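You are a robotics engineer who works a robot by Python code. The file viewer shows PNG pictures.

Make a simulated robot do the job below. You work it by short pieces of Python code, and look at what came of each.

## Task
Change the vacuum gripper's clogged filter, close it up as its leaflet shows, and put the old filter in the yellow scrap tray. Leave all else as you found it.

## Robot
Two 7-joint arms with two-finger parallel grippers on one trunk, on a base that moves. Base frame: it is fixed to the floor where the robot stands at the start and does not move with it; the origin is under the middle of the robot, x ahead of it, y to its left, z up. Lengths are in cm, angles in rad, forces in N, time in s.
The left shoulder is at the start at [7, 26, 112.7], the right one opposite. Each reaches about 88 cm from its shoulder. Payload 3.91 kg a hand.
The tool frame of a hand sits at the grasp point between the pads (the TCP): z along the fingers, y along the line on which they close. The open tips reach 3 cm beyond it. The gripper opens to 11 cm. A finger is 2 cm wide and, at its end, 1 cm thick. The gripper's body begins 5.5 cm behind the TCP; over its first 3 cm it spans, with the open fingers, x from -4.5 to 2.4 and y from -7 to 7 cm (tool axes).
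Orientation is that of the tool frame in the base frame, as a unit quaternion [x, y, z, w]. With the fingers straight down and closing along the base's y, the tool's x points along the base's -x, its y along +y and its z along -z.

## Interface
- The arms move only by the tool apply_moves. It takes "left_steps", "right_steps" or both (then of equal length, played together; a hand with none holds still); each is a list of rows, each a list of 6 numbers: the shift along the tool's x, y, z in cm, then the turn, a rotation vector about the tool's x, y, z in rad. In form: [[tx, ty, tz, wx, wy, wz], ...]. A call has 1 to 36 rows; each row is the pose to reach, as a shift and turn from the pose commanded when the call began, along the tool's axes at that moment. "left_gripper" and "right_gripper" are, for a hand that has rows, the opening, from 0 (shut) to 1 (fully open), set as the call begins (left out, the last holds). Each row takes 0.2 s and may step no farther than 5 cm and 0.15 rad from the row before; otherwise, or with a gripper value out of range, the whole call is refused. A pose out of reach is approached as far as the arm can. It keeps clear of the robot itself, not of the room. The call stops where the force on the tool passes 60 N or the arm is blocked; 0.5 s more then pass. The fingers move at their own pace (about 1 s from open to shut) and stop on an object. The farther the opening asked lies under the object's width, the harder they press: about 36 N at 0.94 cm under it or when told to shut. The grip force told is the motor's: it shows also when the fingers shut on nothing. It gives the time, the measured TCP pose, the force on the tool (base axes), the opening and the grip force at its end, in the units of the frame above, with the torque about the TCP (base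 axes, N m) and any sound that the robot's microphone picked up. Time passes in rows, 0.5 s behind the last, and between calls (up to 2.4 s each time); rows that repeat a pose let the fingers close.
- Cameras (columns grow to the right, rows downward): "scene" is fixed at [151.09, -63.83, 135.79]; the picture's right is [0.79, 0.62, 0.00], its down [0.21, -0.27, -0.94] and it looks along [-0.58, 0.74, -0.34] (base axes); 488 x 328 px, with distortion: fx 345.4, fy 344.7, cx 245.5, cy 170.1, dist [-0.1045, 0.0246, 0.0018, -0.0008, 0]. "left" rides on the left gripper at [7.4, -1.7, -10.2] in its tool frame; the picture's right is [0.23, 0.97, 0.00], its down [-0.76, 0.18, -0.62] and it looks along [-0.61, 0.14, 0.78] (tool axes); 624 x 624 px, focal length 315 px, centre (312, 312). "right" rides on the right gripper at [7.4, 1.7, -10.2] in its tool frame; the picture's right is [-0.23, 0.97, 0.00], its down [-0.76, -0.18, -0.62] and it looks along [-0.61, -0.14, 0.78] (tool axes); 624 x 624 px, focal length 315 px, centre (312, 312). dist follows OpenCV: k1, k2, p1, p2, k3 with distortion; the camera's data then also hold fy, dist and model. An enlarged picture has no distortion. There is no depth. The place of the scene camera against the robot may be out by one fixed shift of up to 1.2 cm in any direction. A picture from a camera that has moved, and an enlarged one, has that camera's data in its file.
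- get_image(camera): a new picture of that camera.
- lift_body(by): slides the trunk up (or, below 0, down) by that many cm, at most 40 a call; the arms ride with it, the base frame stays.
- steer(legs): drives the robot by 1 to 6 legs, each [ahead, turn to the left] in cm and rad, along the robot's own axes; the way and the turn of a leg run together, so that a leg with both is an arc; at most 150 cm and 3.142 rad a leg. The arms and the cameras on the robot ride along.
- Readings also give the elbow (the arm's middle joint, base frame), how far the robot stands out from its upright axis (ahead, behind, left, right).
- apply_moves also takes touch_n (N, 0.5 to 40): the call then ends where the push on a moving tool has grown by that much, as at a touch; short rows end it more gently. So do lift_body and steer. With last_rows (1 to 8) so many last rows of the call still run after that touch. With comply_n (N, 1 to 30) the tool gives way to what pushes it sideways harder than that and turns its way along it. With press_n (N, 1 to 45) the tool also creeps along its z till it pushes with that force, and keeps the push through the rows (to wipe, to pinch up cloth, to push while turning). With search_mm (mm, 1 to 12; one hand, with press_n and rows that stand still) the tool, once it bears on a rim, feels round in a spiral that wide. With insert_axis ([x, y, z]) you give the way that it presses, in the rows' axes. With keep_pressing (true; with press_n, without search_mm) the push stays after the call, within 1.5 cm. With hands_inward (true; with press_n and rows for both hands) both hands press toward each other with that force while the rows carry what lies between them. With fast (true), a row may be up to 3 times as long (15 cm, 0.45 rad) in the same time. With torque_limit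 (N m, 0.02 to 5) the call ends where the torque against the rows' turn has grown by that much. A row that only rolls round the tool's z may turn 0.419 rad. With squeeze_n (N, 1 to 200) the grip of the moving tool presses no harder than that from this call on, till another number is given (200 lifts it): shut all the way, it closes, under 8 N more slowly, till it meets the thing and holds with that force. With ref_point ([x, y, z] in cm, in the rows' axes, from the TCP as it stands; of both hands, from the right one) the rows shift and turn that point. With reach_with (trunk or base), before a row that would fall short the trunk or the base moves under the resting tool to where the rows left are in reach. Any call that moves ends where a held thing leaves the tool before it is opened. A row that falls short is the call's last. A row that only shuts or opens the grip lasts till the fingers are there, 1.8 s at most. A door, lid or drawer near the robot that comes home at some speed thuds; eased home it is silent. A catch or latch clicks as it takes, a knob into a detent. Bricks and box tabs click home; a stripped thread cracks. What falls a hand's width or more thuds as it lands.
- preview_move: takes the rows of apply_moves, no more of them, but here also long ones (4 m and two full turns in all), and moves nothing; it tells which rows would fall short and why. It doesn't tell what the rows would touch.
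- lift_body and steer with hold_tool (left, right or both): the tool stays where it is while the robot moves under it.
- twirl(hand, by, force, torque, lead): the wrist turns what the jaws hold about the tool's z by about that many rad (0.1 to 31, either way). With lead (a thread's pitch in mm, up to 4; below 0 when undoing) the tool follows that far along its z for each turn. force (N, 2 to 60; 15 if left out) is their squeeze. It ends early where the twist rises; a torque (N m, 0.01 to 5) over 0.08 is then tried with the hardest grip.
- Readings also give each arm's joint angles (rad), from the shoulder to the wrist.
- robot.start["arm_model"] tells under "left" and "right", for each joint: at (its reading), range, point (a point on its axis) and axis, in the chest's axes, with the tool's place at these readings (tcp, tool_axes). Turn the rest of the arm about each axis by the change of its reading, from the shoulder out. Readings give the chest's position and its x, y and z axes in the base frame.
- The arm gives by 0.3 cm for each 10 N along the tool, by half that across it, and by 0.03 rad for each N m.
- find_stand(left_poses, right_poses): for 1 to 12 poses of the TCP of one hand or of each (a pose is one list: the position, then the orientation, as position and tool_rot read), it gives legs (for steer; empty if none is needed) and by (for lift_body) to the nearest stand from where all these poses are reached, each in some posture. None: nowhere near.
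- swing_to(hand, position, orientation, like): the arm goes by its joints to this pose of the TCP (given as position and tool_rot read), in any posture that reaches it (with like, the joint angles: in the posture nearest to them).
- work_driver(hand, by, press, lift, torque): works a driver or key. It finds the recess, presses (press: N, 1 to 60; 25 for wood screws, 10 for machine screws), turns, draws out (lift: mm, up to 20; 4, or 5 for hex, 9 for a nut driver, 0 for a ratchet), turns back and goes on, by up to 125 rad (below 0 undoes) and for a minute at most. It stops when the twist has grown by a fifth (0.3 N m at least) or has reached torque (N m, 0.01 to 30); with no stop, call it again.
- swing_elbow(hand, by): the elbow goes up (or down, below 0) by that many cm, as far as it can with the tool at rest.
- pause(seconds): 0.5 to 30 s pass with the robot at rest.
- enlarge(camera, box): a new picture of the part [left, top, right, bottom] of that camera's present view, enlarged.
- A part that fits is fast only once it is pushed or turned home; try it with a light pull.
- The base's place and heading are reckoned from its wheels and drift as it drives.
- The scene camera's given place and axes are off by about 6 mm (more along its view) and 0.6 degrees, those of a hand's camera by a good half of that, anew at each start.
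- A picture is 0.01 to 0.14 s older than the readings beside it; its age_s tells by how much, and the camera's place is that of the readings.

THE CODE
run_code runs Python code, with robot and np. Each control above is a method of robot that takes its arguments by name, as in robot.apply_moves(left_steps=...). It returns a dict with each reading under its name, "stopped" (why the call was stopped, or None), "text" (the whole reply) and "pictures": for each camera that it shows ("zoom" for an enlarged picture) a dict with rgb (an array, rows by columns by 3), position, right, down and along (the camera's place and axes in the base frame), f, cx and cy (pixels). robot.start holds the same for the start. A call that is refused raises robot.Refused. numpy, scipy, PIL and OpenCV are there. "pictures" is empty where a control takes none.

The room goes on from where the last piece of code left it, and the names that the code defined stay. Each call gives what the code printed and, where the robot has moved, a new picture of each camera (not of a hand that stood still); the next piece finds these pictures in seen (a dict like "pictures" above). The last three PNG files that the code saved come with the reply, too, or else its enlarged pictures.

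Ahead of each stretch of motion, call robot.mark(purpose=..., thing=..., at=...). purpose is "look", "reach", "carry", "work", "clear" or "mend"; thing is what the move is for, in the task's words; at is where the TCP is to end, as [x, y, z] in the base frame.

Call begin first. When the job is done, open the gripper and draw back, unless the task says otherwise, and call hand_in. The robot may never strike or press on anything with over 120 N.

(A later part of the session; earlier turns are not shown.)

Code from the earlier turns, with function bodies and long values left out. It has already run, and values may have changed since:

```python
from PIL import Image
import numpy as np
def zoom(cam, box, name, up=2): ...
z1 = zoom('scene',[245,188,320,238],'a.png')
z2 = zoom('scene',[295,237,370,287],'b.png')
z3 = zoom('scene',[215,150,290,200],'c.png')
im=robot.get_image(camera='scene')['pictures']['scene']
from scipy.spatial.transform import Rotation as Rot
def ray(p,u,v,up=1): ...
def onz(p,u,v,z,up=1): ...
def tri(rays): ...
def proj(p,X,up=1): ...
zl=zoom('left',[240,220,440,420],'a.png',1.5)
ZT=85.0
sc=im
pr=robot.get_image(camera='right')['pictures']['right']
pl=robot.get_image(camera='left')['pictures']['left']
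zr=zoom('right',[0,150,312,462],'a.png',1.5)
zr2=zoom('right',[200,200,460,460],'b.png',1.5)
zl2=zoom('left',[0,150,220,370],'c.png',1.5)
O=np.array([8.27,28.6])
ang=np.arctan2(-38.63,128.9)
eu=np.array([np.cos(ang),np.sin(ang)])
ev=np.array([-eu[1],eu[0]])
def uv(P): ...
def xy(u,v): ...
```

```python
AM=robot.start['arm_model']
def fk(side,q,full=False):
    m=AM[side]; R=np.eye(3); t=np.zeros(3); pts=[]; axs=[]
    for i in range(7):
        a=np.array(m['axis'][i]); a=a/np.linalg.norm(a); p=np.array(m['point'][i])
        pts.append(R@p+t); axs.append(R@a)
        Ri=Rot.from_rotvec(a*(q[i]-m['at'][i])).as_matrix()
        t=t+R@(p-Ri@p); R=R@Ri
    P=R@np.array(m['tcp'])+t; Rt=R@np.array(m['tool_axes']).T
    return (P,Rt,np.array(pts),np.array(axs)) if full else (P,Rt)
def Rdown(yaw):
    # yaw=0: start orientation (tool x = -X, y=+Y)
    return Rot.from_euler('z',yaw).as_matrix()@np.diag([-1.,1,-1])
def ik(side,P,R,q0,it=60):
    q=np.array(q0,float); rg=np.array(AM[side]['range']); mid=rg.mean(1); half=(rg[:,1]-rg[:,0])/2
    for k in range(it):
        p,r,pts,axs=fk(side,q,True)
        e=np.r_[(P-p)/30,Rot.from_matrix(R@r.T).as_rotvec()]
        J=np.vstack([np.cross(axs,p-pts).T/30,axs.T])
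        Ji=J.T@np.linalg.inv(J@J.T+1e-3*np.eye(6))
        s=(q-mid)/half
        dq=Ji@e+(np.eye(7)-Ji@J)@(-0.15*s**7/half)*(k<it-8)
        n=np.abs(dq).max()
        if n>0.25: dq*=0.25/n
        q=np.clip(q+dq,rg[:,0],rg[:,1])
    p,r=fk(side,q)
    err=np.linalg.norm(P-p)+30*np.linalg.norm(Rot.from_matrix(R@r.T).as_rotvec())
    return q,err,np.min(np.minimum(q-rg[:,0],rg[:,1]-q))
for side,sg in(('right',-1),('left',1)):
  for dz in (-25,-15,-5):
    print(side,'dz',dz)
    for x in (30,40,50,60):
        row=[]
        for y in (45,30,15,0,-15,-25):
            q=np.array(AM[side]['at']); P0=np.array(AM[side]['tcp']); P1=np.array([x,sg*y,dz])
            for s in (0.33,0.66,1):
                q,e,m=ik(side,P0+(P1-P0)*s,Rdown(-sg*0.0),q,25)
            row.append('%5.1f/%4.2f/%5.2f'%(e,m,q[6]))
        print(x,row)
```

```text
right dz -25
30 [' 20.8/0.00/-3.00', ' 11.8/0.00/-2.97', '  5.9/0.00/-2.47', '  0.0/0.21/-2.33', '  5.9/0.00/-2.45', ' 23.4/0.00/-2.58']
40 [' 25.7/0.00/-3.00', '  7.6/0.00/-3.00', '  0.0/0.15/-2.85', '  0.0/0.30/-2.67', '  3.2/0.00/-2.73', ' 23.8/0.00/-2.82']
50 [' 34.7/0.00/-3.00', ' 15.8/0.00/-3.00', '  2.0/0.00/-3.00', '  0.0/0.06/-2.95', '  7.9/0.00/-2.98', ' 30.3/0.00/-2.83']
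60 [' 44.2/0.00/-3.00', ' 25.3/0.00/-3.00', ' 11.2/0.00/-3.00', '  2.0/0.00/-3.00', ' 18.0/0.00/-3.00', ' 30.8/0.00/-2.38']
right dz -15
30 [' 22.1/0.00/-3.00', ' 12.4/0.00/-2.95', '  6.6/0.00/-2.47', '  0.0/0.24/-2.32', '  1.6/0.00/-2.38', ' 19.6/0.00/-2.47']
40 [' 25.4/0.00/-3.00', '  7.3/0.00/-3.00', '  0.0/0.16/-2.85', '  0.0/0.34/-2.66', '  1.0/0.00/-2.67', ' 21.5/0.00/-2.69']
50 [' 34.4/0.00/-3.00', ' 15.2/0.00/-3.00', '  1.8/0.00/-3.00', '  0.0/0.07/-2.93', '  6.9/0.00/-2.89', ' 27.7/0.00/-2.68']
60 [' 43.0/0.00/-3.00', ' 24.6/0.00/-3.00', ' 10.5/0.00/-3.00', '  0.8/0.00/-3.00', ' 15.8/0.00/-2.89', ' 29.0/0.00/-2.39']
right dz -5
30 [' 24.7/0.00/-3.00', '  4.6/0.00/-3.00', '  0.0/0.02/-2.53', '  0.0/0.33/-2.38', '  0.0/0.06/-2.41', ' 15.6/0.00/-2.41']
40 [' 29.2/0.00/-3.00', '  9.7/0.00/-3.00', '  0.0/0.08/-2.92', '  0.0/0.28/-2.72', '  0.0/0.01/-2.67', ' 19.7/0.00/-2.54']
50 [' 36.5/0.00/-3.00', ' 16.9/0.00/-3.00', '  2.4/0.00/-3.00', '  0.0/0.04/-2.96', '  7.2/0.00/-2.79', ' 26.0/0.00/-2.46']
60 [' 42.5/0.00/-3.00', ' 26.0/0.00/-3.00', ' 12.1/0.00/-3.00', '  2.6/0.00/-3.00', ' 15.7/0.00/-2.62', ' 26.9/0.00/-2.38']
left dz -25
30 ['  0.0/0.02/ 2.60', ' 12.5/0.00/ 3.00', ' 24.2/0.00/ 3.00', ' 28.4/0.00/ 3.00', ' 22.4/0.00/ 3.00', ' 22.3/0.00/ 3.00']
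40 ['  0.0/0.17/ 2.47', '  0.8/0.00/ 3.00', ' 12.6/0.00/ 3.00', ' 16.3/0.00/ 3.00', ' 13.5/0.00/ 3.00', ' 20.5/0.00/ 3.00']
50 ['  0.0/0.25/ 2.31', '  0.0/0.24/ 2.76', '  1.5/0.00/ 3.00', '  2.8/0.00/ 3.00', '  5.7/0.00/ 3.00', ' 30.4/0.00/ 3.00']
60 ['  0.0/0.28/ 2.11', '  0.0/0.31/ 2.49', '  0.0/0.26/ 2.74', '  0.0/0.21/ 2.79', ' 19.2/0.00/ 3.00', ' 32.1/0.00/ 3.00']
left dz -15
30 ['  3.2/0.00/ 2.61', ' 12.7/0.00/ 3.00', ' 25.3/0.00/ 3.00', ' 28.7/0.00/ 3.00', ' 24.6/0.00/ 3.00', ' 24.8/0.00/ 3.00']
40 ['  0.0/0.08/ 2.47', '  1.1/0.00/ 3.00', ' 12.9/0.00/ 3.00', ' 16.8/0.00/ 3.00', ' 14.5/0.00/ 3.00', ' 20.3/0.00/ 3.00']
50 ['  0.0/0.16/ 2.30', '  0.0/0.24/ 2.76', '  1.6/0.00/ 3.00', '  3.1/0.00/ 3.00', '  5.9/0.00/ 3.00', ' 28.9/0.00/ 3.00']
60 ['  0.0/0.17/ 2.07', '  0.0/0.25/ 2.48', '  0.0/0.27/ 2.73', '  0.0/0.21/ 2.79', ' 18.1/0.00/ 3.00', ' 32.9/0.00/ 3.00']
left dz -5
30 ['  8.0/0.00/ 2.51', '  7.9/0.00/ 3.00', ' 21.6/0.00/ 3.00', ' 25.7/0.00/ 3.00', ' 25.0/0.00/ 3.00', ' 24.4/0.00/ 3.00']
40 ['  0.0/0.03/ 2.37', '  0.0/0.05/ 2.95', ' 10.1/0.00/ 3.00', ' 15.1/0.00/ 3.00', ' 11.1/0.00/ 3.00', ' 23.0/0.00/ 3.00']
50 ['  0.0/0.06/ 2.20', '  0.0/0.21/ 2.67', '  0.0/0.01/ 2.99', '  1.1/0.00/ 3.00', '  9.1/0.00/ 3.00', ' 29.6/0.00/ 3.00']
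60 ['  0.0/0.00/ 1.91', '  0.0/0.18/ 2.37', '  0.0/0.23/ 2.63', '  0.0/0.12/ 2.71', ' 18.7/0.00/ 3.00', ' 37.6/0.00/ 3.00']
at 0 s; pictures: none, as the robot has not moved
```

```python
for side,sg in(('right',-1),('left',1)):
  for dz in (-35,-25,-15):
    print(side,'dz',dz)
    for x in (30,40,50,60):
        row=[]
        for y in (60,45,30,15,0,-15,-25):
            q=np.array(AM[side]['at']); P0=np.array(AM[side]['tcp']); P1=np.array([x,sg*y,dz])
            for s in (0.33,0.66,1):
                q,e,m=ik(side,P0+(P1-P0)*s,Rdown(-s*np.pi/2),q,25)
            row.append('%4.1f/%4.2f/%5.2f'%(e,m,q[6]))
        print(x,*row)
for side in ('left','right'):
    p,r,pts,axs=fk(side,AM[side]['at'],True)
    for q4 in (0.035,0.3,0.5,1,2,2.5):
        q=np.array(AM[side]['at']); q[3]=q4
        p,r,pts,axs=fk(side,q,True); print(side,q4,np.linalg.norm(pts[5]-pts[1]))
```

```text
right dz -35
30  0.0/0.11/-2.90  0.0/0.20/-2.25  1.0/0.00/-1.52  0.0/0.06/-0.99  0.0/0.17/-0.85  6.8/0.00/-1.03 25.6/0.00/-1.20
40  0.0/0.14/-2.86  0.0/0.34/-2.32  0.0/0.31/-1.78  0.0/0.37/-1.38  0.0/0.29/-1.21  3.7/0.00/-1.34 26.6/0.00/-1.48
50  0.0/0.11/-2.89  0.0/0.35/-2.44  0.0/0.37/-2.01  0.0/0.40/-1.68  0.0/0.31/-1.54  9.3/0.00/-1.68 34.9/0.00/-1.47
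60  0.0/0.05/-2.93  0.0/0.30/-2.59  0.0/0.36/-2.24  0.0/0.38/-1.98  0.0/0.19/-1.90 22.0/0.00/-1.34 39.6/0.00/-0.87
right dz -25
30 13.2/0.00/-2.83  0.0/0.02/-2.12 11.7/0.00/-1.40  5.8/0.00/-0.91  0.0/0.21/-0.76  5.6/0.00/-0.89 23.2/0.00/-1.04
40  0.0/0.06/-2.84  0.0/0.18/-2.24  0.0/0.19/-1.68  0.0/0.25/-1.28  0.0/0.32/-1.12  2.1/0.00/-1.21 23.6/0.00/-1.34
50  0.0/0.10/-2.90  0.0/0.27/-2.39  0.0/0.35/-1.94  0.0/0.42/-1.61  0.0/0.33/-1.46  6.5/0.00/-1.56 30.7/0.00/-1.39
60  1.0/0.00/-3.00  0.0/0.24/-2.58  0.0/0.33/-2.20  0.0/0.37/-1.92  0.0/0.22/-1.83 18.2/0.00/-1.48 38.4/0.00/-0.86
right dz -15
30 53.0/0.00/-2.84  3.2/0.00/-2.10 12.4/0.00/-1.39  6.5/0.00/-0.91  0.0/0.24/-0.75  1.3/0.00/-0.84 19.5/0.00/-0.95
40  7.2/0.00/-2.86  0.0/0.08/-2.24  0.0/0.18/-1.67  0.0/0.24/-1.28  0.0/0.38/-1.11  0.0/0.00/-1.17 21.5/0.00/-1.23
50  0.0/0.02/-2.95  0.0/0.17/-2.41  0.0/0.30/-1.94  0.0/0.40/-1.61  0.0/0.35/-1.46  6.0/0.00/-1.52 28.2/0.00/-1.25
60 17.3/0.00/-3.00  0.0/0.13/-2.62  0.0/0.27/-2.22  0.0/0.35/-1.94  0.0/0.20/-1.83 16.3/0.00/-1.37 30.3/0.00/-0.83
left dz -35
30  0.0/0.17/ 0.25  0.0/0.20/ 0.89  1.2/0.00/ 1.63  0.0/0.05/ 2.16  0.0/0.20/ 2.28  6.6/0.00/ 2.10 25.6/0.00/ 1.94
40  0.0/0.30/ 0.28  0.0/0.33/ 0.82  0.0/0.32/ 1.36  0.0/0.37/ 1.76  0.0/0.31/ 1.92  3.6/0.00/ 1.80 26.7/0.00/ 1.68
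50  0.0/0.29/ 0.24  0.0/0.33/ 0.71  0.0/0.37/ 1.14  0.0/0.40/ 1.46  0.0/0.31/ 1.61  9.4/0.00/ 1.49 34.8/0.00/ 1.70
60  0.0/0.11/ 0.13  0.0/0.29/ 0.56  0.0/0.33/ 0.92  0.0/0.35/ 1.18  0.0/0.19/ 1.28 22.0/0.00/ 1.80 40.1/0.00/ 2.27
left dz -25
30 13.8/0.00/ 0.31  0.0/0.02/ 1.02 11.8/0.00/ 1.75  6.1/0.00/ 2.26  0.0/0.24/ 2.38  5.3/0.00/ 2.24 23.2/0.00/ 2.10
40  0.0/0.06/ 0.30  0.0/0.18/ 0.90  0.0/0.19/ 1.46  0.0/0.25/ 1.86  0.0/0.34/ 2.01  2.1/0.00/ 1.93 23.6/0.00/ 1.82
50  0.0/0.20/ 0.23  0.0/0.27/ 0.75  0.0/0.35/ 1.20  0.0/0.42/ 1.53  0.0/0.33/ 1.68  6.6/0.00/ 1.60 30.5/0.00/ 1.79
60  0.0/0.07/ 0.04  0.0/0.23/ 0.57  0.0/0.30/ 0.96  0.0/0.34/ 1.23  0.0/0.21/ 1.35 18.2/0.00/ 1.67 38.4/0.00/ 2.28
left dz -15
30 51.2/0.00/ 0.31  3.2/0.00/ 1.04 12.4/0.00/ 1.76  6.8/0.00/ 2.26  0.0/0.24/ 2.39  1.0/0.00/ 2.29 19.5/0.00/ 2.18
40  7.2/0.00/ 0.28  0.0/0.08/ 0.90  0.0/0.18/ 1.47  0.0/0.24/ 1.86  0.0/0.38/ 2.02  0.0/0.00/ 1.97 21.4/0.00/ 1.93
50  0.0/0.06/ 0.17  0.0/0.17/ 0.73  0.0/0.31/ 1.20  0.0/0.41/ 1.53  0.0/0.34/ 1.69  6.0/0.00/ 1.65 28.0/0.00/ 1.93
60 11.9/0.00/-0.10  0.0/0.13/ 0.52  0.0/0.24/ 0.93  0.0/0.32/ 1.22  0.0/0.20/ 1.35 16.2/0.00/ 1.78 28.7/0.00/ 2.32
left 0.035 62.4872627028174
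left 0.3 62.651583148084555
left 0.5 62.09380210064823
left 1 58.19489213803434
left 2 41.094909842620595
left 2.5 29.590984877393044
right 0.035 68.02579302405654
right 0.3 68.10379704875054
right 0.5 67.38429002411691
right 1 62.723692932792815
right 2 42.554002110667554
right 2.5 28.52529304396655
at 0 s; pictures: none, as the robot has not moved
```

```python
def height(p,top,bot,zb,up):
    B=onz(p,*bot,zb,up); o,d=ray(p,*top,up)
    t=((B-o)[:2]@d[:2])/(d[:2]@d[:2]); return B,o+t*d
B,T=height(z1,(808,208),(804,283),ZT,2); print(B,T,uv(B))
for h in ((789,155),(668,95),(567,45)): P=onz(z1,*h,T[2],2); print(P,uv(P))
print(uv([104.5,34.2]),uv([145,21.7]))
hole=onz(z1,789,155,T[2],2)
well=np.array([107.5,10.6,93]); newf=np.array([127.6,1.4,88]); tray=np.array([74.5,32,89])
print(uv(well),uv(newf),uv(tray))
def torob(P,st,zc):
    x,y,h=st; d=np.array(P)-[x,y,zc]; return Rot.from_euler('z',-h).apply(d)
def marg(side,P):
    q=np.array(AM[side]['at']); P0=np.array(AM[side]['tcp'])
    for s in (0.33,0.66,1):
        q,e,m=ik(side,P0+(P-P0)*s,Rdown(-s*np.pi/2),q,30)
    return '%s(%3.0f,%3.0f) %3.1f/%4.2f/%5.2f'%(side[0],P[0],P[1],e,m,q[6])
for u,v in ((84,-33),(87,-33),(87,-36),(90,-33)):
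  for hd in (76,80,84):
    st=(*xy(u,v),ang+np.radians(hd)); zc=117
    print(u,v,hd,marg('right',torob(well,st,zc)),marg('right',torob(hole+[0,0,3],st,zc)),marg('right',torob(newf,st,zc)),marg('left',torob(well,st,zc)),marg('left',torob(tray,st,zc)))
```

```text
[104.385  27.765  85.   ] [104.359  27.752  87.086] [92.309 26.792]
[102.459  30.222  87.086] [89.759 28.593]
[98.115 31.547 87.086] [85.217 28.615]
[94.283 32.712 87.086] [81.212 28.631]
[90.572 32.99 ] [132.956  32.642]
[100.221  11.244] [122.116   8.202] [62.466 22.27 ]
84 -33 76 r( 47, -5) 0.0/0.44/-1.39 r( 61,  9) 10.0/0.00/-1.69 r( 49,-27) 0.0/0.37/-1.87 l( 47, -5) 0.0/0.22/ 1.79 l( 48, 34) 0.0/0.33/ 1.10
84 -33 80 r( 46, -8) 0.0/0.44/-1.40 r( 62,  5) 0.0/0.00/-1.89 r( 47,-30) 0.0/0.35/-1.91 l( 46, -8) 0.0/0.14/ 1.79 l( 51, 31) 0.0/0.36/ 1.15
84 -33 84 r( 46,-12) 0.0/0.43/-1.42 r( 62,  1) 0.0/0.15/-1.93 r( 45,-34) 0.0/0.32/-1.95 l( 46,-12) 0.0/0.06/ 1.79 l( 53, 27) 0.0/0.38/ 1.19
87 -33 76 r( 46, -2) 0.0/0.40/-1.34 r( 60, 12) 14.5/0.00/-1.60 r( 48,-24) 0.0/0.38/-1.78 l( 46, -2) 0.0/0.30/ 1.81 l( 48, 37) 0.0/0.31/ 1.03
87 -33 80 r( 46, -5) 0.0/0.44/-1.36 r( 61,  8) 6.8/0.00/-1.77 r( 47,-27) 0.0/0.36/-1.81 l( 46, -5) 0.0/0.22/ 1.82 l( 50, 34) 0.0/0.34/ 1.08
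87 -33 84 r( 45, -9) 0.0/0.44/-1.37 r( 62,  4) 0.0/0.06/-1.91 r( 45,-31) 0.0/0.34/-1.85 l( 45, -9) 0.0/0.14/ 1.82 l( 52, 30) 0.0/0.36/ 1.12
87 -36 76 r( 49, -1) 0.0/0.38/-1.44 r( 63, 13) 20.6/0.00/-1.25 r( 51,-23) 0.0/0.38/-1.84 l( 49, -1) 0.0/0.31/ 1.71 l( 51, 38) 0.0/0.32/ 0.95
87 -36 80 r( 49, -5) 0.0/0.43/-1.45 r( 64,  8) 11.6/0.00/-1.56 r( 50,-27) 0.0/0.37/-1.88 l( 49, -5) 0.0/0.22/ 1.72 l( 53, 34) 0.0/0.35/ 1.00
87 -36 84 r( 48, -8) 0.0/0.43/-1.47 r( 65,  4) 3.3/0.00/-1.82 r( 48,-30) 0.0/0.35/-1.92 l( 48, -8) 0.0/0.14/ 1.72 l( 55, 30) 0.0/0.37/ 1.04
90 -33 76 r( 45,  1) 0.0/0.33/-1.31 r( 60, 15) 18.8/0.00/-1.49 r( 48,-21) 0.0/0.39/-1.69 l( 45,  1) 0.0/0.37/ 1.83 l( 47, 40) 0.0/0.29/ 0.95
90 -33 80 r( 45, -2) 0.0/0.41/-1.32 r( 61, 11) 12.5/0.00/-1.63 r( 46,-24) 0.0/0.38/-1.72 l( 45, -2) 0.0/0.29/ 1.84 l( 50, 37) 0.0/0.33/ 1.00
90 -33 84 r( 45, -6) 0.0/0.45/-1.33 r( 61,  7) 3.6/0.00/-1.84 r( 44,-28) 0.0/0.36/-1.76 l( 45, -6) 0.0/0.22/ 1.84 l( 52, 33) 0.0/0.35/ 1.05
at 0 s; pictures: none, as the robot has not moved
```

```python
from scipy.optimize import fsolve
def onplane_u(p,px,u0,up):
    o,d=ray(p,*px,up); t=(u0-(o[:2]-O)@eu)/(d[:2]@eu); P=o+t*d; return uv(P),P[2]
print('leaflet top',onplane_u(sc,(1059,367),90.6,3),onplane_u(sc,(977,331),uv([88.09,48.13])[0],3))
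print('leg',uv(onz(sc,505,880,0,3)))
def sim(legs,st=(0.24,-0.45,0.007)):
    x,y,h=st; out=[]
    for a,t in legs:
        for i in range(40):
            x+=a/40*np.cos(h+t/80); y+=a/40*np.sin(h+t/80); h+=t/40; out.append((x,y,h))
    return np.array(out)
for u,v,hd in ((83,-30,80),(83,-30,82),(84,-31,82),(82,-30,80),(80,-30,77)):
    st=(*xy(u,v),ang+np.radians(hd)); zc=112.7
    for dz in (0,8):
        D=np.array([0,0,dz])
        print(u,v,hd,marg('right',torob(well+D,st,zc)),marg('right',torob(hole+[0,0,3]+D,st,zc)),marg('right',torob(newf+D,st,zc)),marg('left',torob(well+D,st,zc)),marg('left',torob(tray+D,st,zc)))
goal=np.array([*xy(83,-30.5),ang+np.radians(81)])
f=lambda p: sim([[12,p[0]],[p[1],0],[30,p[2]]])[-1]-goal
p=fsolve(f,[-0.5,50,1.6]); legs=[[12,p[0]],[p[1],0],[30,p[2]]]; print(legs,goal)
for x,y,h in sim(legs)[9::10]:
    Rz=Rot.from_euler('z',h)
    print(uv([x,y]).round(0),'L',uv(Rz.apply([56,29,0])+[x,y,0]).round(0),'R',uv(Rz.apply([42,-17,0])+[x,y,0]).round(0))
def quat(R): return list(Rot.from_matrix(R).as_quat())
hd=goal[2]
print(robot.find_stand(right_poses=[list(well)+quat(Rdown(ang)),list(hole+[0,0,3])+quat(Rdown(ang+0.8)),list(newf)+quat(Rdown(ang))],left_poses=[list(well)+quat(Rdown(ang)),list(tray)+quat(Rdown(ang))]))
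```

```text
leaflet top (array([90.6  , 47.961]), np.float64(111.25994346289127)) (array([70.854, 55.86 ]), np.float64(111.55873790533124))
leg [5.246 8.098]
83 -30 80 r( 44,-10) 0.0/0.44/-1.32 r( 59,  4) 0.0/0.14/-1.80 r( 44,-32) 0.0/0.31/-1.86 l( 44,-10) 0.0/0.12/ 1.89 l( 48, 29) 0.0/0.33/ 1.27
83 -30 80 r( 44,-10) 0.0/0.42/-1.34 r( 59,  4) 0.0/0.12/-1.80 r( 44,-32) 0.0/0.27/-1.85 l( 44,-10) 0.0/0.14/ 1.88 l( 48, 29) 0.0/0.30/ 1.27
83 -30 82 r( 43,-11) 0.0/0.40/-1.33 r( 59,  1) 0.0/0.20/-1.80 r( 43,-33) 0.0/0.29/-1.88 l( 43,-11) 0.0/0.08/ 1.89 l( 49, 28) 0.0/0.35/ 1.29
83 -30 82 r( 43,-11) 0.0/0.42/-1.35 r( 59,  1) 0.0/0.18/-1.81 r( 43,-33) 0.0/0.25/-1.87 l( 43,-11) 0.0/0.10/ 1.88 l( 49, 28) 0.0/0.31/ 1.29
84 -31 82 r( 44,-10) 0.0/0.44/-1.34 r( 60,  3) 0.0/0.15/-1.83 r( 44,-32) 0.0/0.30/-1.86 l( 44,-10) 0.0/0.11/ 1.87 l( 50, 29) 0.0/0.34/ 1.24
84 -31 82 r( 44,-10) 0.0/0.42/-1.36 r( 60,  3) 0.0/0.13/-1.84 r( 44,-32) 0.0/0.26/-1.86 l( 44,-10) 0.0/0.13/ 1.86 l( 50, 29) 0.0/0.31/ 1.24
82 -30 80 r( 44,-11) 0.0/0.43/-1.34 r( 59,  3) 0.0/0.17/-1.80 r( 45,-33) 0.0/0.30/-1.89 l( 44,-11) 0.0/0.10/ 1.87 l( 48, 28) 0.0/0.34/ 1.30
82 -30 80 r( 44,-11) 0.0/0.42/-1.36 r( 59,  3) 0.0/0.15/-1.81 r( 45,-33) 0.0/0.26/-1.89 l( 44,-11) 0.0/0.11/ 1.87 l( 48, 28) 0.0/0.31/ 1.30
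80 -30 77 r( 45,-10) 0.0/0.43/-1.36 r( 59,  4) 0.0/0.13/-1.82 r( 47,-32) 0.0/0.31/-1.93 l( 45,-10) 0.0/0.10/ 1.85 l( 47, 29) 0.0/0.33/ 1.31
80 -30 77 r( 45,-10) 0.0/0.41/-1.39 r( 59,  4) 0.0/0.11/-1.82 r( 47,-32) 0.0/0.27/-1.93 l( 45,-10) 0.0/0.12/ 1.84 l( 47, 29) 0.0/0.30/ 1.31
[[12, np.float64(-0.5907627697248512)], [np.float64(50.2223463588572), 0], [30, np.float64(1.7063073891548228)]] [ 79.021 -24.443   1.123]
[  4. -29.] L [55.  8.] R [ 48. -40.]
[  7. -29.] L [62. -0.] R [ 49. -46.]
[ 10. -29.] L [69. -9.] R [ 49. -52.]
[ 12. -30.] L [ 74. -18.] R [ 48. -58.]
[ 24. -34.] L [ 86. -22.] R [ 60. -62.]
[ 37. -37.] L [ 99. -26.] R [ 72. -66.]
[ 49. -41.] L [111. -29.] R [ 84. -69.]
[ 61. -45.] L [123. -33.] R [ 96. -73.]
[ 68. -45.] L [120.  -9.] R [112. -56.]
[ 75. -43.] L [107.  12.] R [120. -35.]
[ 80. -37.] L [87. 25.] R [118. -12.]
[ 83. -30.] L [63. 29.] R [106.   8.]
{'stopped': None, 'text': 'legs: [[67.5, 0.0], [0.0, 0.524]]\nby: 20.0', 'legs': [[67.5, 0.0], [0.0, 0.524]], 'by': 20.0, 'pictures': {}}
at 0 s; pictures: scene
```

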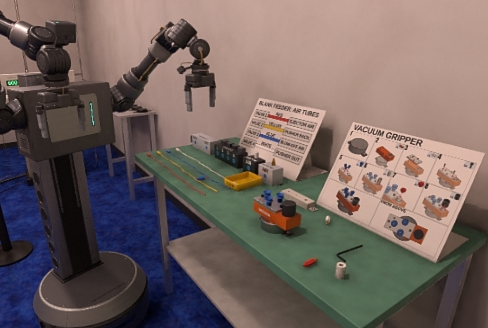

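```python
goal=np.array([*xy(80,-30.3),ang+np.radians(77.5)])
f=lambda p: sim([[10,p[0]],[p[1],0],[26,p[2]]])[-1]-goal
p=fsolve(f,[-0.5,50,1.6]); legs=[[10,float(p[0])],[float(p[1]),0],[26,float(p[2])]]; print(legs,goal)
robot.mark(purpose='reach',thing="vacuum gripper's filter cap",at=[107.5,10.6,96])
r=robot.steer(legs=legs); print(r['text']); last=r
```

```text
[[10, -0.5473300235726836], [51.21004871184259, 0], [26, 1.6017881191828538]] [ 76.204 -23.391   1.061]
clock: 8.5
left_position: [77.2, 38.16, 115.51]
left_tool_rot: [-0.507, 0.862, 0.0, 0.0]
left_ft_force: [0.0, 0.2, 0.0]
left_ft_torque: [0.03, -0.01, 0.0]
left_finger_gap: 11.02
left_grasp_force: 0.2
left_joint angles: [2.431, 0.354, -2.314, 1.33, -1.463, 0.848, 2.283]
left_elbow: [59.14, 20.99, 138.88]
right_position: [111.41, 3.67, 112.92]
right_tool_rot: [-0.507, 0.862, 0.0, -0.001]
right_ft_force: [-0.9, 0.7, 0.1]
right_ft_torque: [0.01, -0.02, 0.02]
right_finger_gap: 10.97
right_grasp_force: 0.0
right_joint angles: [2.84, 0.19, -2.557, 2.054, -0.508, 0.866, -3.011]
right_elbow: [113.3, -22.26, 147.58]
trunk travel left (down, up): [-63.7, 30.3]
robot x, y, heading: [75.89, -25.64, 1.064]
stands out: [61.5, 28.4, 45.3, 38.6]
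chest position: [75.71, -25.11, 112.74]
chest axes: [[0.4849, 0.8745, 0.0001], [-0.8745, 0.4849, 0.0003], [0.0002, -0.0003, 1.0]]
cut short: leg 3
at 8 s; pictures: scene, right, left
```

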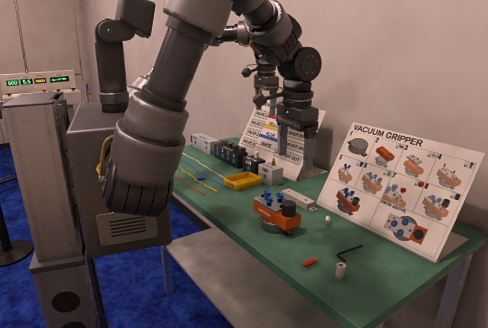

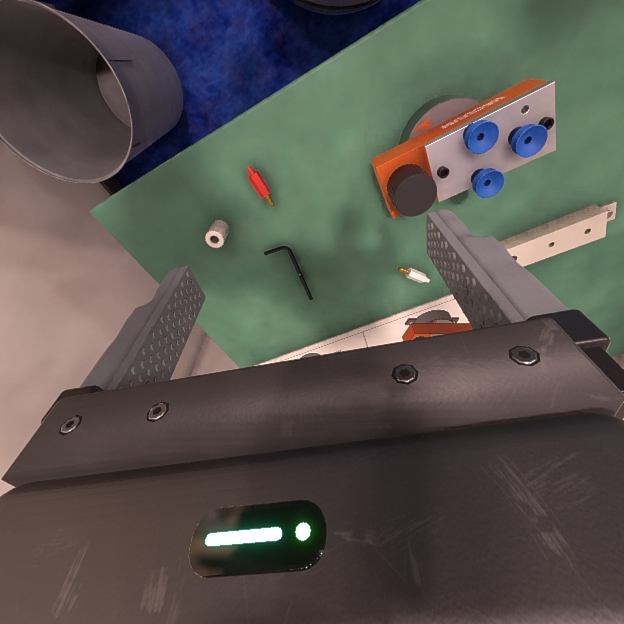

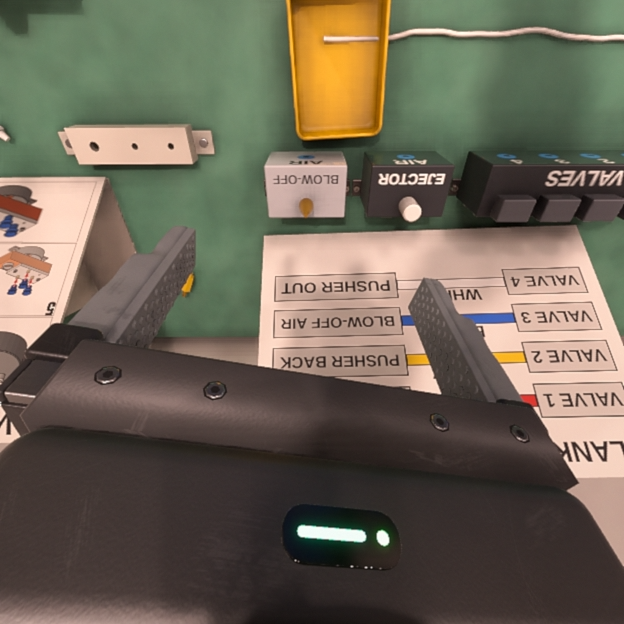

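```python
print(r['stopped'])
A1=zoom('right',[360,70,570,240],'a.png',1.5)
A2=zoom('right',[180,150,330,310],'b.png',1.5)
A3=zoom('left',[40,90,240,200],'c.png',1.5)
A0=seen['right']; AL0=seen['left']
print(A0['position'],A0['along'])
```

```text
None
a.png (624, 624, 3) {'f': 937.1, 'cx': -142.6, 'cy': 778.5}
b.png (624, 624, 3) {'f': 1229.9, 'cx': 534.3, 'cy': 631.8}
c.png (624, 624, 3) {'f': 983.9, 'cx': 848.6, 'cy': 833.0}
[106.12  -1.88 123.22] [ 0.418  0.462 -0.782]
at 8 s; pictures: a.png, b.png, c.png
```

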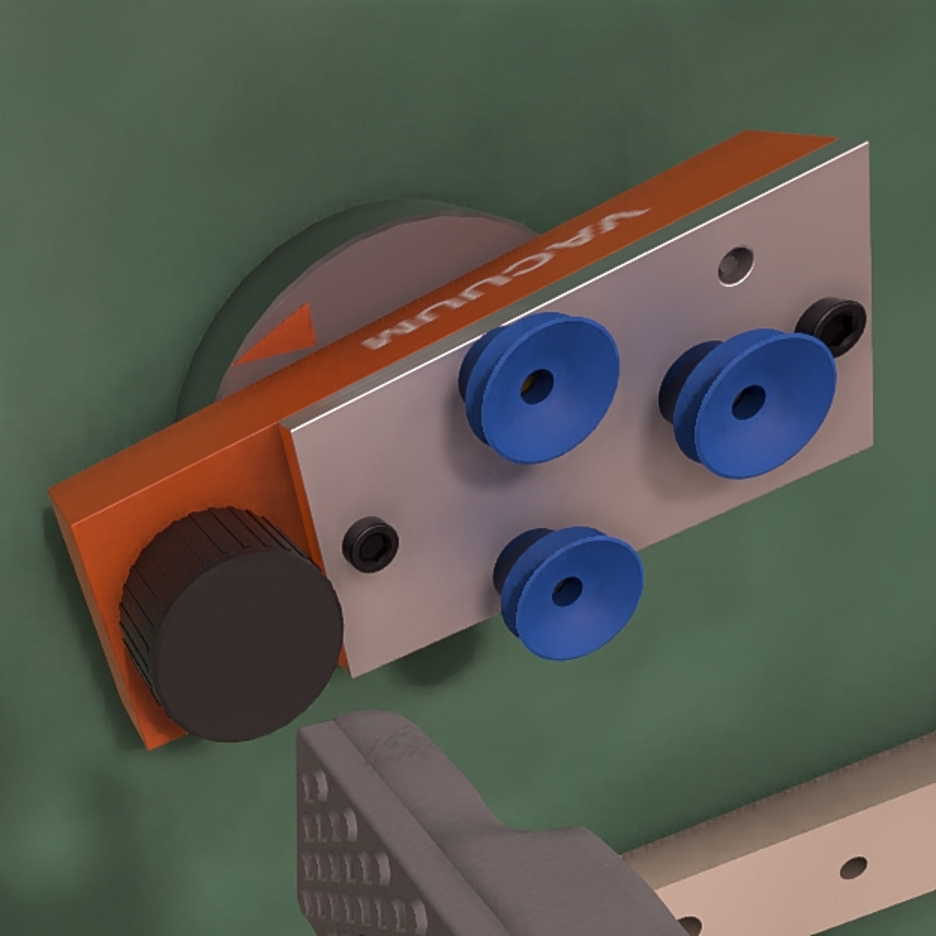

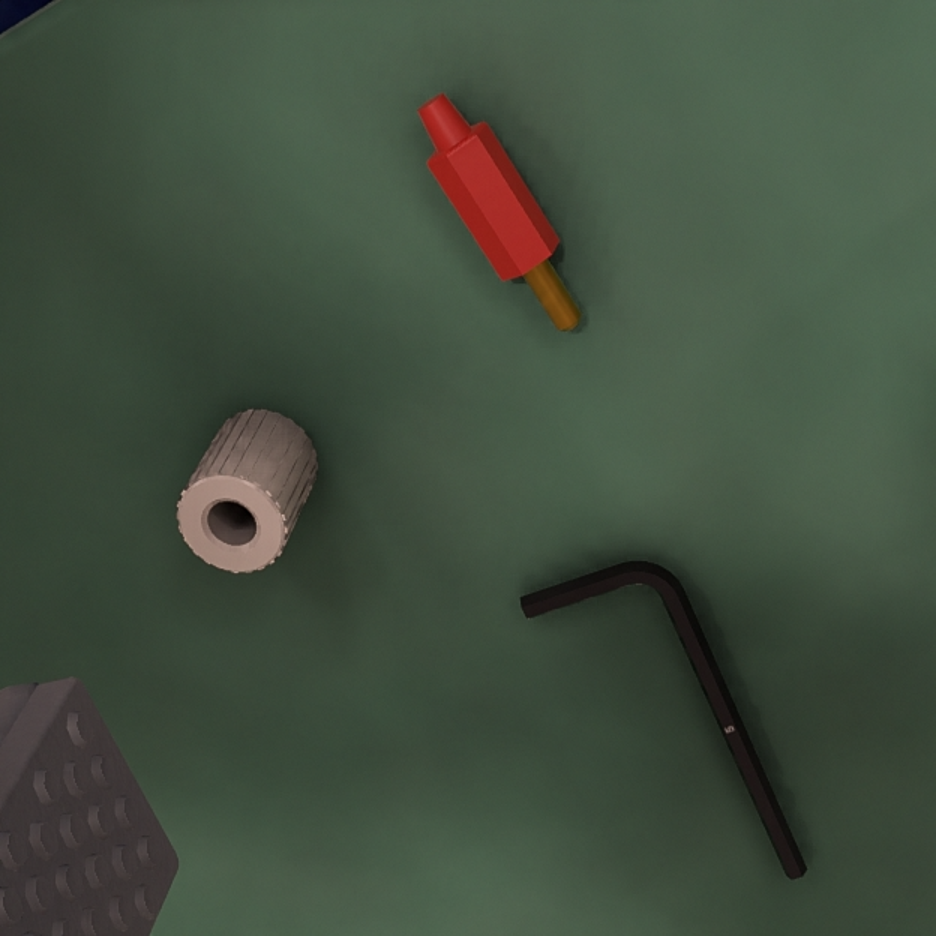

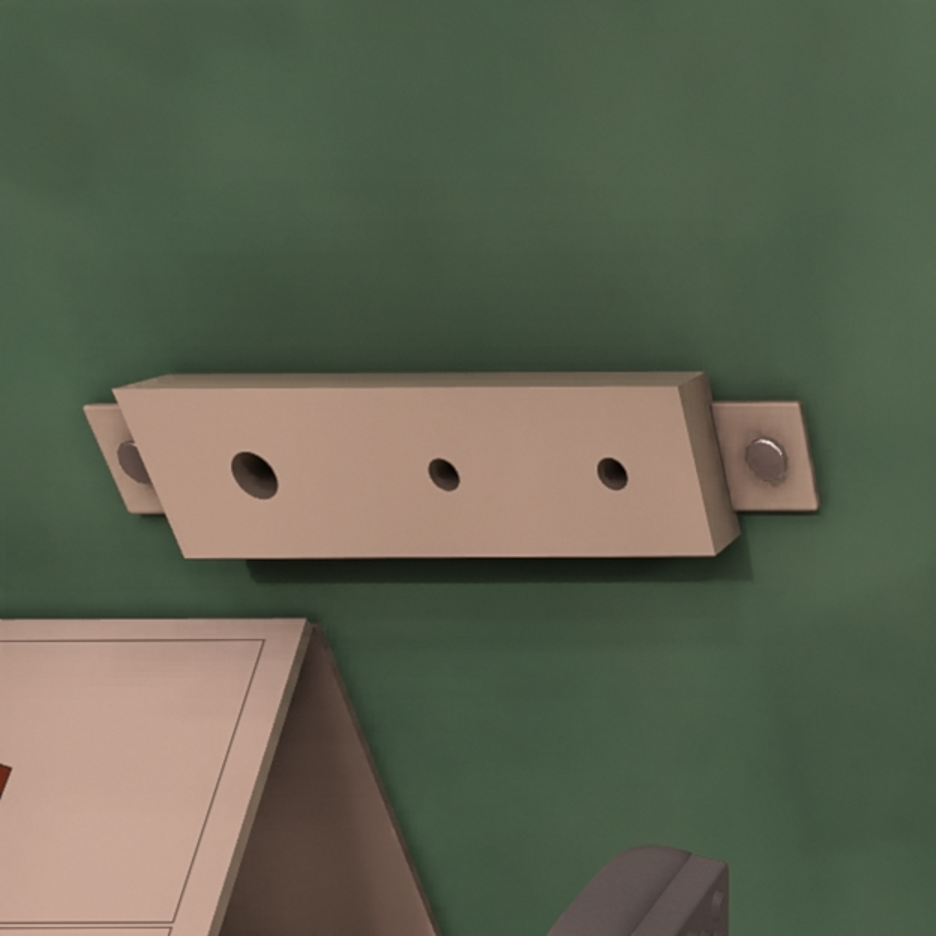

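```python
for k,(a,b) in {'captop':((248,643),(571,196)),'body_c':((74,524),(530,417)),'body_c2':((149,750),(728,348)),'plate_c':((291,431),(396,297)),'plate_c2':((868,142),(109,130)),'screw':((373,548),(464,226)),'pinhole':((736,265),(201,153)),'hole2':((853,867),(668,95))}.items():
    print(k,*tri([ray(A1,*a,1.5),ray(z1,*b,2)]))
print('newf',*tri([ray(A2,231,523,1.5),ray(z2,594,358,2)]))
print('key end',*tri([ray(A2,524,606,1.5),ray(z2,643,316,2)]))
for k,(a,b) in {'h1':((254,475),(789,155)),'h2':((444,474),(668,95)),'h3':((612,473),(567,45))}.items():
    print(k,*tri([ray(A3,*a,1.5),ray(z1,*b,2)]))
print('h2 LR',*tri([ray(A3,444,474,1.5),ray(A1,853,867,1.5)]))
```

```text
captop [105.96   12.168  93.608] [0.62 0.62]
body_c [107.306   8.806  90.139] [0.5 0.5]
body_c2 [108.931  14.433  89.93 ] [0.5 0.5]
plate_c [102.983  10.022  91.178] [0.56 0.56]
plate_c2 [92.933 12.727 91.499] [0.65 0.65]
screw [102.849  13.006  91.69 ] [0.52 0.52]
pinhole [95.337 13.126 91.396] [0.64 0.64]
hole2 [96.029 33.819 85.441] [0.77 0.77]
newf [126.823   2.971  87.167] [0.24 0.24]
key end [125.343   9.45   83.824] [0.3 0.3]
h1 [101.256  31.766  85.976] [0.41 0.41]
h2 [96.823 33.037 86.006] [0.45 0.45]
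h3 [92.91  34.158 86.033] [0.49 0.49]
h2 LR [95.953 32.556 86.375] [0.29 0.29]
at 8 s; pictures: none, as the robot has not moved
```

```python
def pose(r,side): return np.array(r[side+'_position'],float), Rot.from_quat(r[side+'_tool_rot']).as_matrix()
P,R=pose(last,'right')
print('cam in tool',R.T@(A0['position']-P),R.T@A0['right'],R.T@A0['down'],R.T@A0['along'])
F1=zoom('right',[130,245,234,349],'a.png',1.5)
F2=zoom('right',[400,195,504,299],'b.png',1.5)
for F,sy in((F1,-1),(F2,1)):
    for sx in (1,-1):
        print(sx,sy,proj(F,P+R@np.array([sx,sy*5.485,3]),1.5))
```

```text
cam in tool [  7.439   1.937 -10.285] [-0.227  0.974 -0.001] [-0.761 -0.178 -0.624] [-0.608 -0.142  0.781]
a.png (624, 624, 3) {'f': 1892.2, 'cx': 1092.0, 'cy': 402.0}
b.png (624, 624, 3) {'f': 1892.2, 'cx': -528.0, 'cy': 702.0}
1 -1 [571.052 218.645]
-1 -1 [727.384 507.565]
1 1 [219.421 223.72 ]
-1 1 [223.484 578.641]
at 8 s; pictures: a.png, b.png
```

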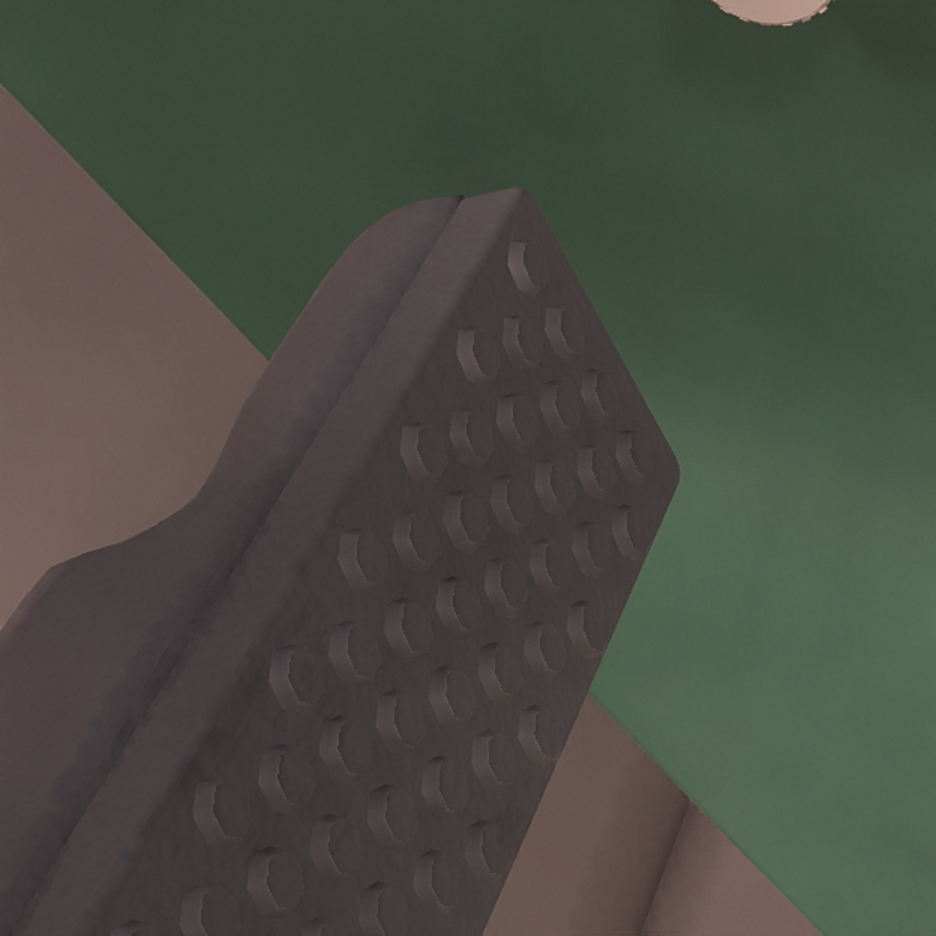

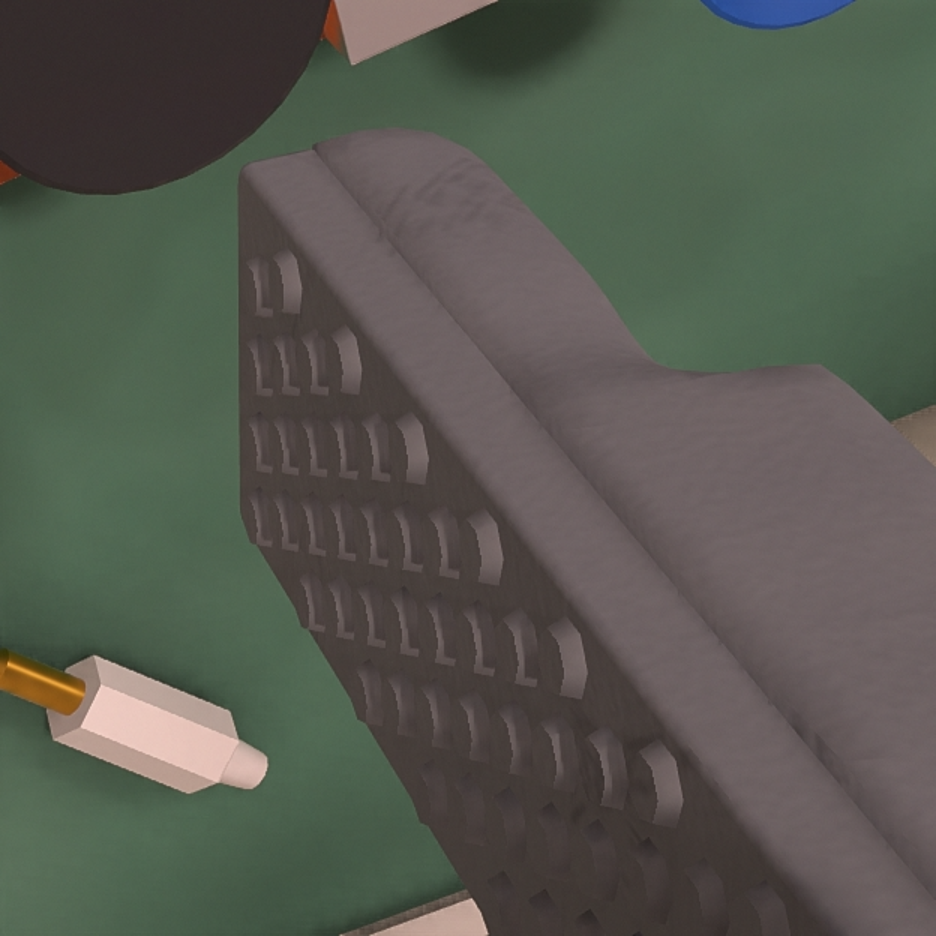

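```python
from scipy.spatial.transform import Slerp
from scipy.interpolate import splprep, splev
def now():
    return robot.get_image(camera='right')
r=now(); print(r.keys()); print(r['text'])
def rows_from(P0,R0,poses):
    return [[float(x) for x in np.r_[R0.T@(P-P0),Rot.from_matrix(R0.T@R).as_rotvec()]] for P,R in poses]
def bez(pts,s):
    pts=[np.array(p,float) for p in pts]
    while len(pts)>1: pts=[a+(b-a)*s for a,b in zip(pts[:-1],pts[1:])]
    return pts[0]
def rounded(pts,rad):
    pts=[np.array(p,float) for p in pts]; out=[pts[0]]
    for i in range(1,len(pts)-1):
        a,b,c=pts[i-1:i+2]; rd=rad[i-1] if hasattr(rad,'__len__') else rad
        la=np.linalg.norm(a-b); lc=np.linalg.norm(c-b)
        da=min(rd,la*(0.5 if i>1 else 1)); dc=min(rd,lc*(0.5 if i<len(pts)-2 else 1))
        out+=[bez([b+(a-b)/la*da,b,b+(c-b)/lc*dc],s) for s in np.linspace(0,1,20)]
    out.append(pts[-1]); return np.array(out)
def path(P0,R0,vias,R1,rad=4,step=2.6,rstep=0.10,n=None,rspan=(0,1)):
    C=rounded([P0]+list(vias),rad); d=np.r_[0,np.cumsum(np.linalg.norm(np.diff(C,axis=0),axis=1)+1e-9)]
    rv=Rot.from_matrix(R0.T@R1).as_rotvec()
    if n is None: n=int(max(2,np.ceil(d[-1]/step),np.ceil(np.linalg.norm(rv)/rstep/(rspan[1]-rspan[0]))))
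    t=(np.arange(n)+0.5)/n; w=np.minimum(1,np.minimum(t,1-t)/0.22+0.12); S=np.cumsum(w)/w.sum()
    out=[]
    for s in S:
        P=np.array([np.interp(s*d[-1],d,C[:,k]) for k in range(3)])
        a=np.clip((s-rspan[0])/(rspan[1]-rspan[0]),0,1)
        out.append((P,R0@Rot.from_rotvec(rv*a).as_matrix()))
    return out
def brief(r,side):
    P,R=pose(r,side); yaw=np.arctan2(-R[1,0],-R[0,0])
    print(side,'t',r['clock'],'P',P,'yaw %.3f'%yaw,'z',R[:,2],'F',r[side+'_ft_force'],'T',r[side+'_ft_torque'],'gap',r[side+'_finger_gap'],'grip',r[side+'_grasp_force'],'q',r[side+'_joint angles'],'stopped',r['stopped'])
    ex=[l for l in r['text'].split('\n') if not l.startswith(('left_','right_','clock','trunk travel','robot x','stands out','chest'))]
    if ex: print('   ',ex)
for z in (94,94.5,95): print(onz(A1,248,643,z,1.5))
```

```text
dict_keys(['stopped', 'text', 'taken', 'pictures'])
taken
[105.497  11.551  94.   ]
[105.508  11.322  94.5  ]
[105.519  11.092  95.   ]
at 8 s; pictures: none, as the robot has not moved
```

```python
for side in ('left','right'):
    P,R=pose(robot.start,side); p=robot.start['pictures'][side]
    print(side,R.T@(p['position']-P),R.T@p['right'],R.T@p['down'],R.T@p['along'])
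    P,R=pose(last,side); p=seen[side]
    print(side,R.T@(p['position']-P),R.T@p['right'],R.T@p['down'],R.T@p['along'])
print(A0['position'],A1['position'],F1['position'],r['pictures']['right']['position'])
P,R=pose(last,'right')
poses=path(P,R,[[105.5,11.2,110],[105.5,11.2,102.5]],Rdown(ang),rad=7)
rows=rows_from(P,R,poses); print(len(rows))
print(robot.preview_move(right_steps=rows)['text'])
st=last['robot x, y, heading']; zc=112.7
well=np.array([105.5,11.2,95]); hole=onz(A3,254,475,87.1,1.5); newf=onz(A2,231,523,88.5,1.5); print(hole,newf)
print(marg('right',torob(well,st,zc)),marg('right',torob(hole+[0,0,3],st,zc)),marg('right',torob(newf,st,zc)),marg('left',torob(well,st,zc)))
```

```text
left [  7.55   -1.74  -10.035] [0.228 0.974 0.001] [-0.763  0.179 -0.621] [-0.605  0.141  0.784]
left [  7.326  -1.682 -10.09 ] [ 0.228  0.974 -0.001] [-0.761  0.177 -0.624] [-0.607  0.143  0.782]
right [  7.383   1.725 -10.18 ] [-0.227  0.974 -0.001] [-0.761 -0.178 -0.624] [-0.608 -0.141  0.781]
right [  7.439   1.937 -10.285] [-0.227  0.974 -0.001] [-0.761 -0.178 -0.624] [-0.608 -0.142  0.781]
[106.12  -1.88 123.22] [106.12  -1.88 123.22] [106.12  -1.88 123.22] [106.12  -1.88 123.22]
14
every row is in reach
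[100.125  31.506  87.1  ] [125.84    2.644  88.5  ]
r( 47, -8) 0.0/0.43/-1.40 r( 62,  7) 3.7/0.00/-1.81 r( 49,-30) 0.0/0.33/-1.91 l( 47, -8) 0.0/0.16/ 1.80
at 8 s; pictures: scene
```

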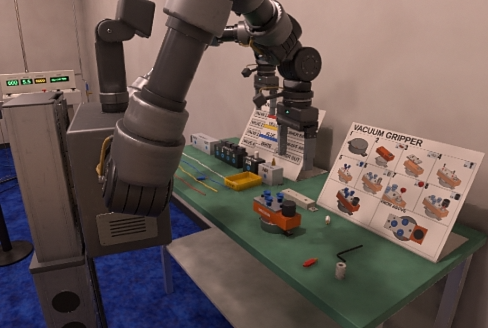

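```python
P,R=pose(last,'right')
W=np.array([105.5,11.2,97])
for yw in (0,0.5,0.9):
    poses=[(W+[0,0,6],Rdown(ang)),(W,Rdown(ang)),(W+[0,0,5],Rdown(ang)),(hole+[0,0,8],Rdown(ang+yw)),(hole+[0,0,3.2],Rdown(ang+yw))]
    print(yw,robot.preview_move(right_steps=rows_from(P,R,poses))['text'])
P,R=pose(last,'left')
poses=[(W+[0,0,6],Rdown(ang)),(W-[0,0,2],Rdown(ang))]
Pr,Rr=pose(last,'right')
print(robot.preview_move(left_steps=rows_from(P,R,poses),right_steps=rows_from(Pr,Rr,[(newf+[0,0,8],Rdown(ang)),(newf+[0,0,2],Rdown(ang))]))['text'])
```

```text
0 right hand would fall short: row 4 (row 4: joint 2 at its end (1 is at the shoulder); short by 0.7 cm and 0.0 rad; another posture of the arm reaches the last pose; with reach_with the robot looks for a place from which the rows are in reach)
0.5 right hand would fall short: row 4 (row 4: joint 2 at its end (1 is at the shoulder); short by 0.7 cm and 0.017 rad; another posture of the arm reaches the last pose; with reach_with the robot looks for a place from which the rows are in reach)
0.9 right hand would fall short: row 4 (row 4: the arm would meet the robot's body; short by 0.9 cm and 0.035 rad; another posture of the arm reaches the last pose; with reach_with the robot looks for a place from which the rows are in reach)
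every row is in reach
at 8 s; pictures: scene
```

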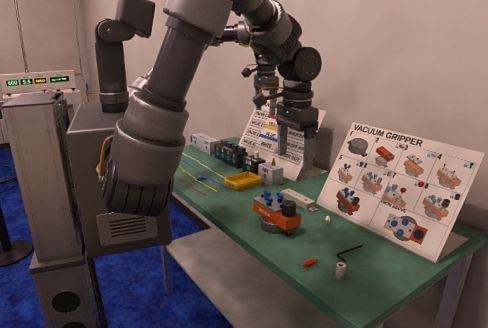

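```python
robot.mark(purpose='reach',thing="vacuum gripper's filter cap",at=[105.5,11.2,96])
r=robot.steer(legs=[[3.5,0.05]]); last=r; print(r['text'])
st=last['robot x, y, heading']
print(marg('right',torob(well,st,zc)),marg('right',torob(hole+[0,0,3],st,zc)),marg('right',torob(newf,st,zc)),marg('left',torob(well,st,zc)))
P,R=pose(last,'right')
for yw in (0,0.5,0.9):
    poses=[(W+[0,0,6],Rdown(ang)),(W,Rdown(ang)),(W+[0,0,5],Rdown(ang)),(hole+[0,0,8],Rdown(ang+yw)),(hole+[0,0,3.2],Rdown(ang+yw))]
    print(yw,robot.preview_move(right_steps=rows_from(P,R,poses))['text'])
P,R=pose(last,'left')
poses=[(W+[0,0,6],Rdown(ang)),(W-[0,0,2],Rdown(ang))]
Pr,Rr=pose(last,'right')
print(robot.preview_move(left_steps=rows_from(P,R,poses),right_steps=rows_from(Pr,Rr,[(newf+[0,0,8],Rdown(ang)),(newf+[0,0,2],Rdown(ang))]))['text'])
```

```text
clock: 10.1
left_position: [75.58, 41.19, 115.48]
left_tool_rot: [-0.529, 0.849, 0.0, 0.001]
left_ft_force: [0.3, -0.3, 0.7]
left_ft_torque: [0.02, 0.0, 0.01]
left_finger_gap: 11.02
left_grasp_force: 0.1
left_joint angles: [2.433, 0.354, -2.314, 1.332, -1.463, 0.848, 2.283]
left_elbow: [58.19, 23.26, 138.91]
right_position: [111.4, 8.48, 112.96]
right_tool_rot: [-0.529, 0.849, 0.0, 0.001]
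right_ft_force: [-0.4, 0.7, 0.9]
right_ft_torque: [0.03, 0.0, 0.01]
right_finger_gap: 10.97
right_grasp_force: 0.1
right_joint angles: [2.84, 0.19, -2.557, 2.054, -0.506, 0.866, -3.011]
right_elbow: [114.64, -17.12, 147.64]
trunk travel left (down, up): [-63.7, 30.3]
robot x, y, heading: [77.49, -22.16, 1.117]
stands out: [61.3, 28.4, 45.3, 38.6]
chest position: [77.21, -22.08, 112.65]
chest axes: [[0.4396, 0.8982, 0.0014], [-0.8982, 0.4396, 0.0007], [0.0, -0.0016, 1.0]]
r( 42,-11) 0.0/0.38/-1.28 r( 58,  3) 0.0/0.17/-1.77 r( 43,-33) 0.0/0.30/-1.86 l( 42,-11) 0.0/0.11/ 1.93
0 every row is in reach
0.5 every row is in reach
0.9 every row is in reach
every row is in reach
at 10 s; pictures: scene, right, left
```

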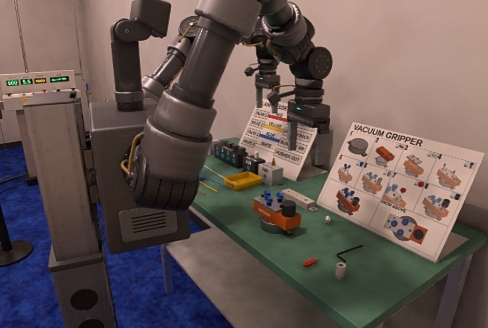

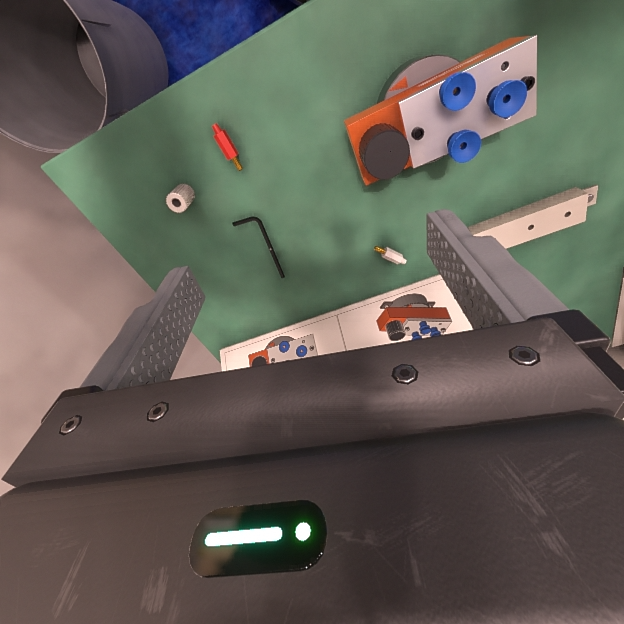

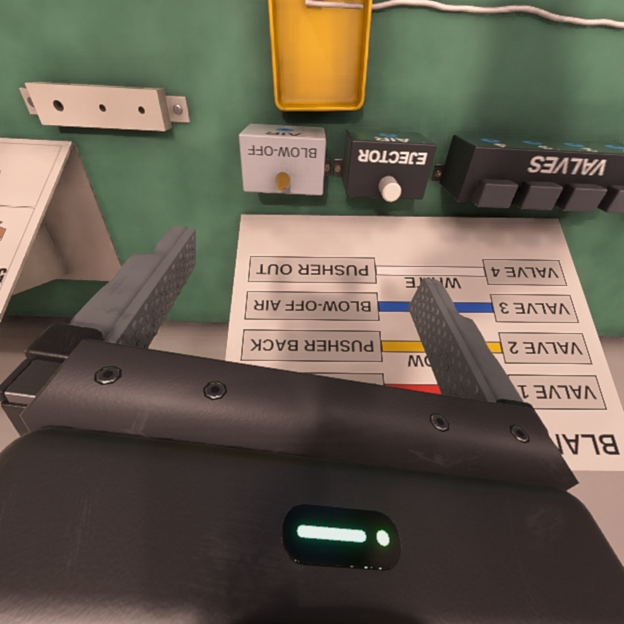

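```python
B0=seen['right']; BL0=seen['left']; rB=last
B1=zoom('right',[335,10,555,230],'a.png',1.5)
B2=zoom('right',[140,115,310,285],'b.png',1.5)
B3=zoom('right',[370,130,610,370],'c.png',1.5)
BL1=zoom('left',[0,20,200,220],'l1.png',1.5)
import os
for n in 'abc': Image.open(n+'.png').save(n+'.png')
```

```text
a.png (624, 624, 3) {'f': 894.5, 'cx': -65.2, 'cy': 856.6}
b.png (624, 624, 3) {'f': 1157.6, 'cx': 631.3, 'cy': 723.1}
c.png (624, 624, 3) {'f': 820.0, 'cx': -150.8, 'cy': 473.2}
l1.png (624, 624, 3) {'f': 983.9, 'cx': 973.4, 'cy': 911.0}
at 10 s; pictures: a.png, b.png, c.png
```

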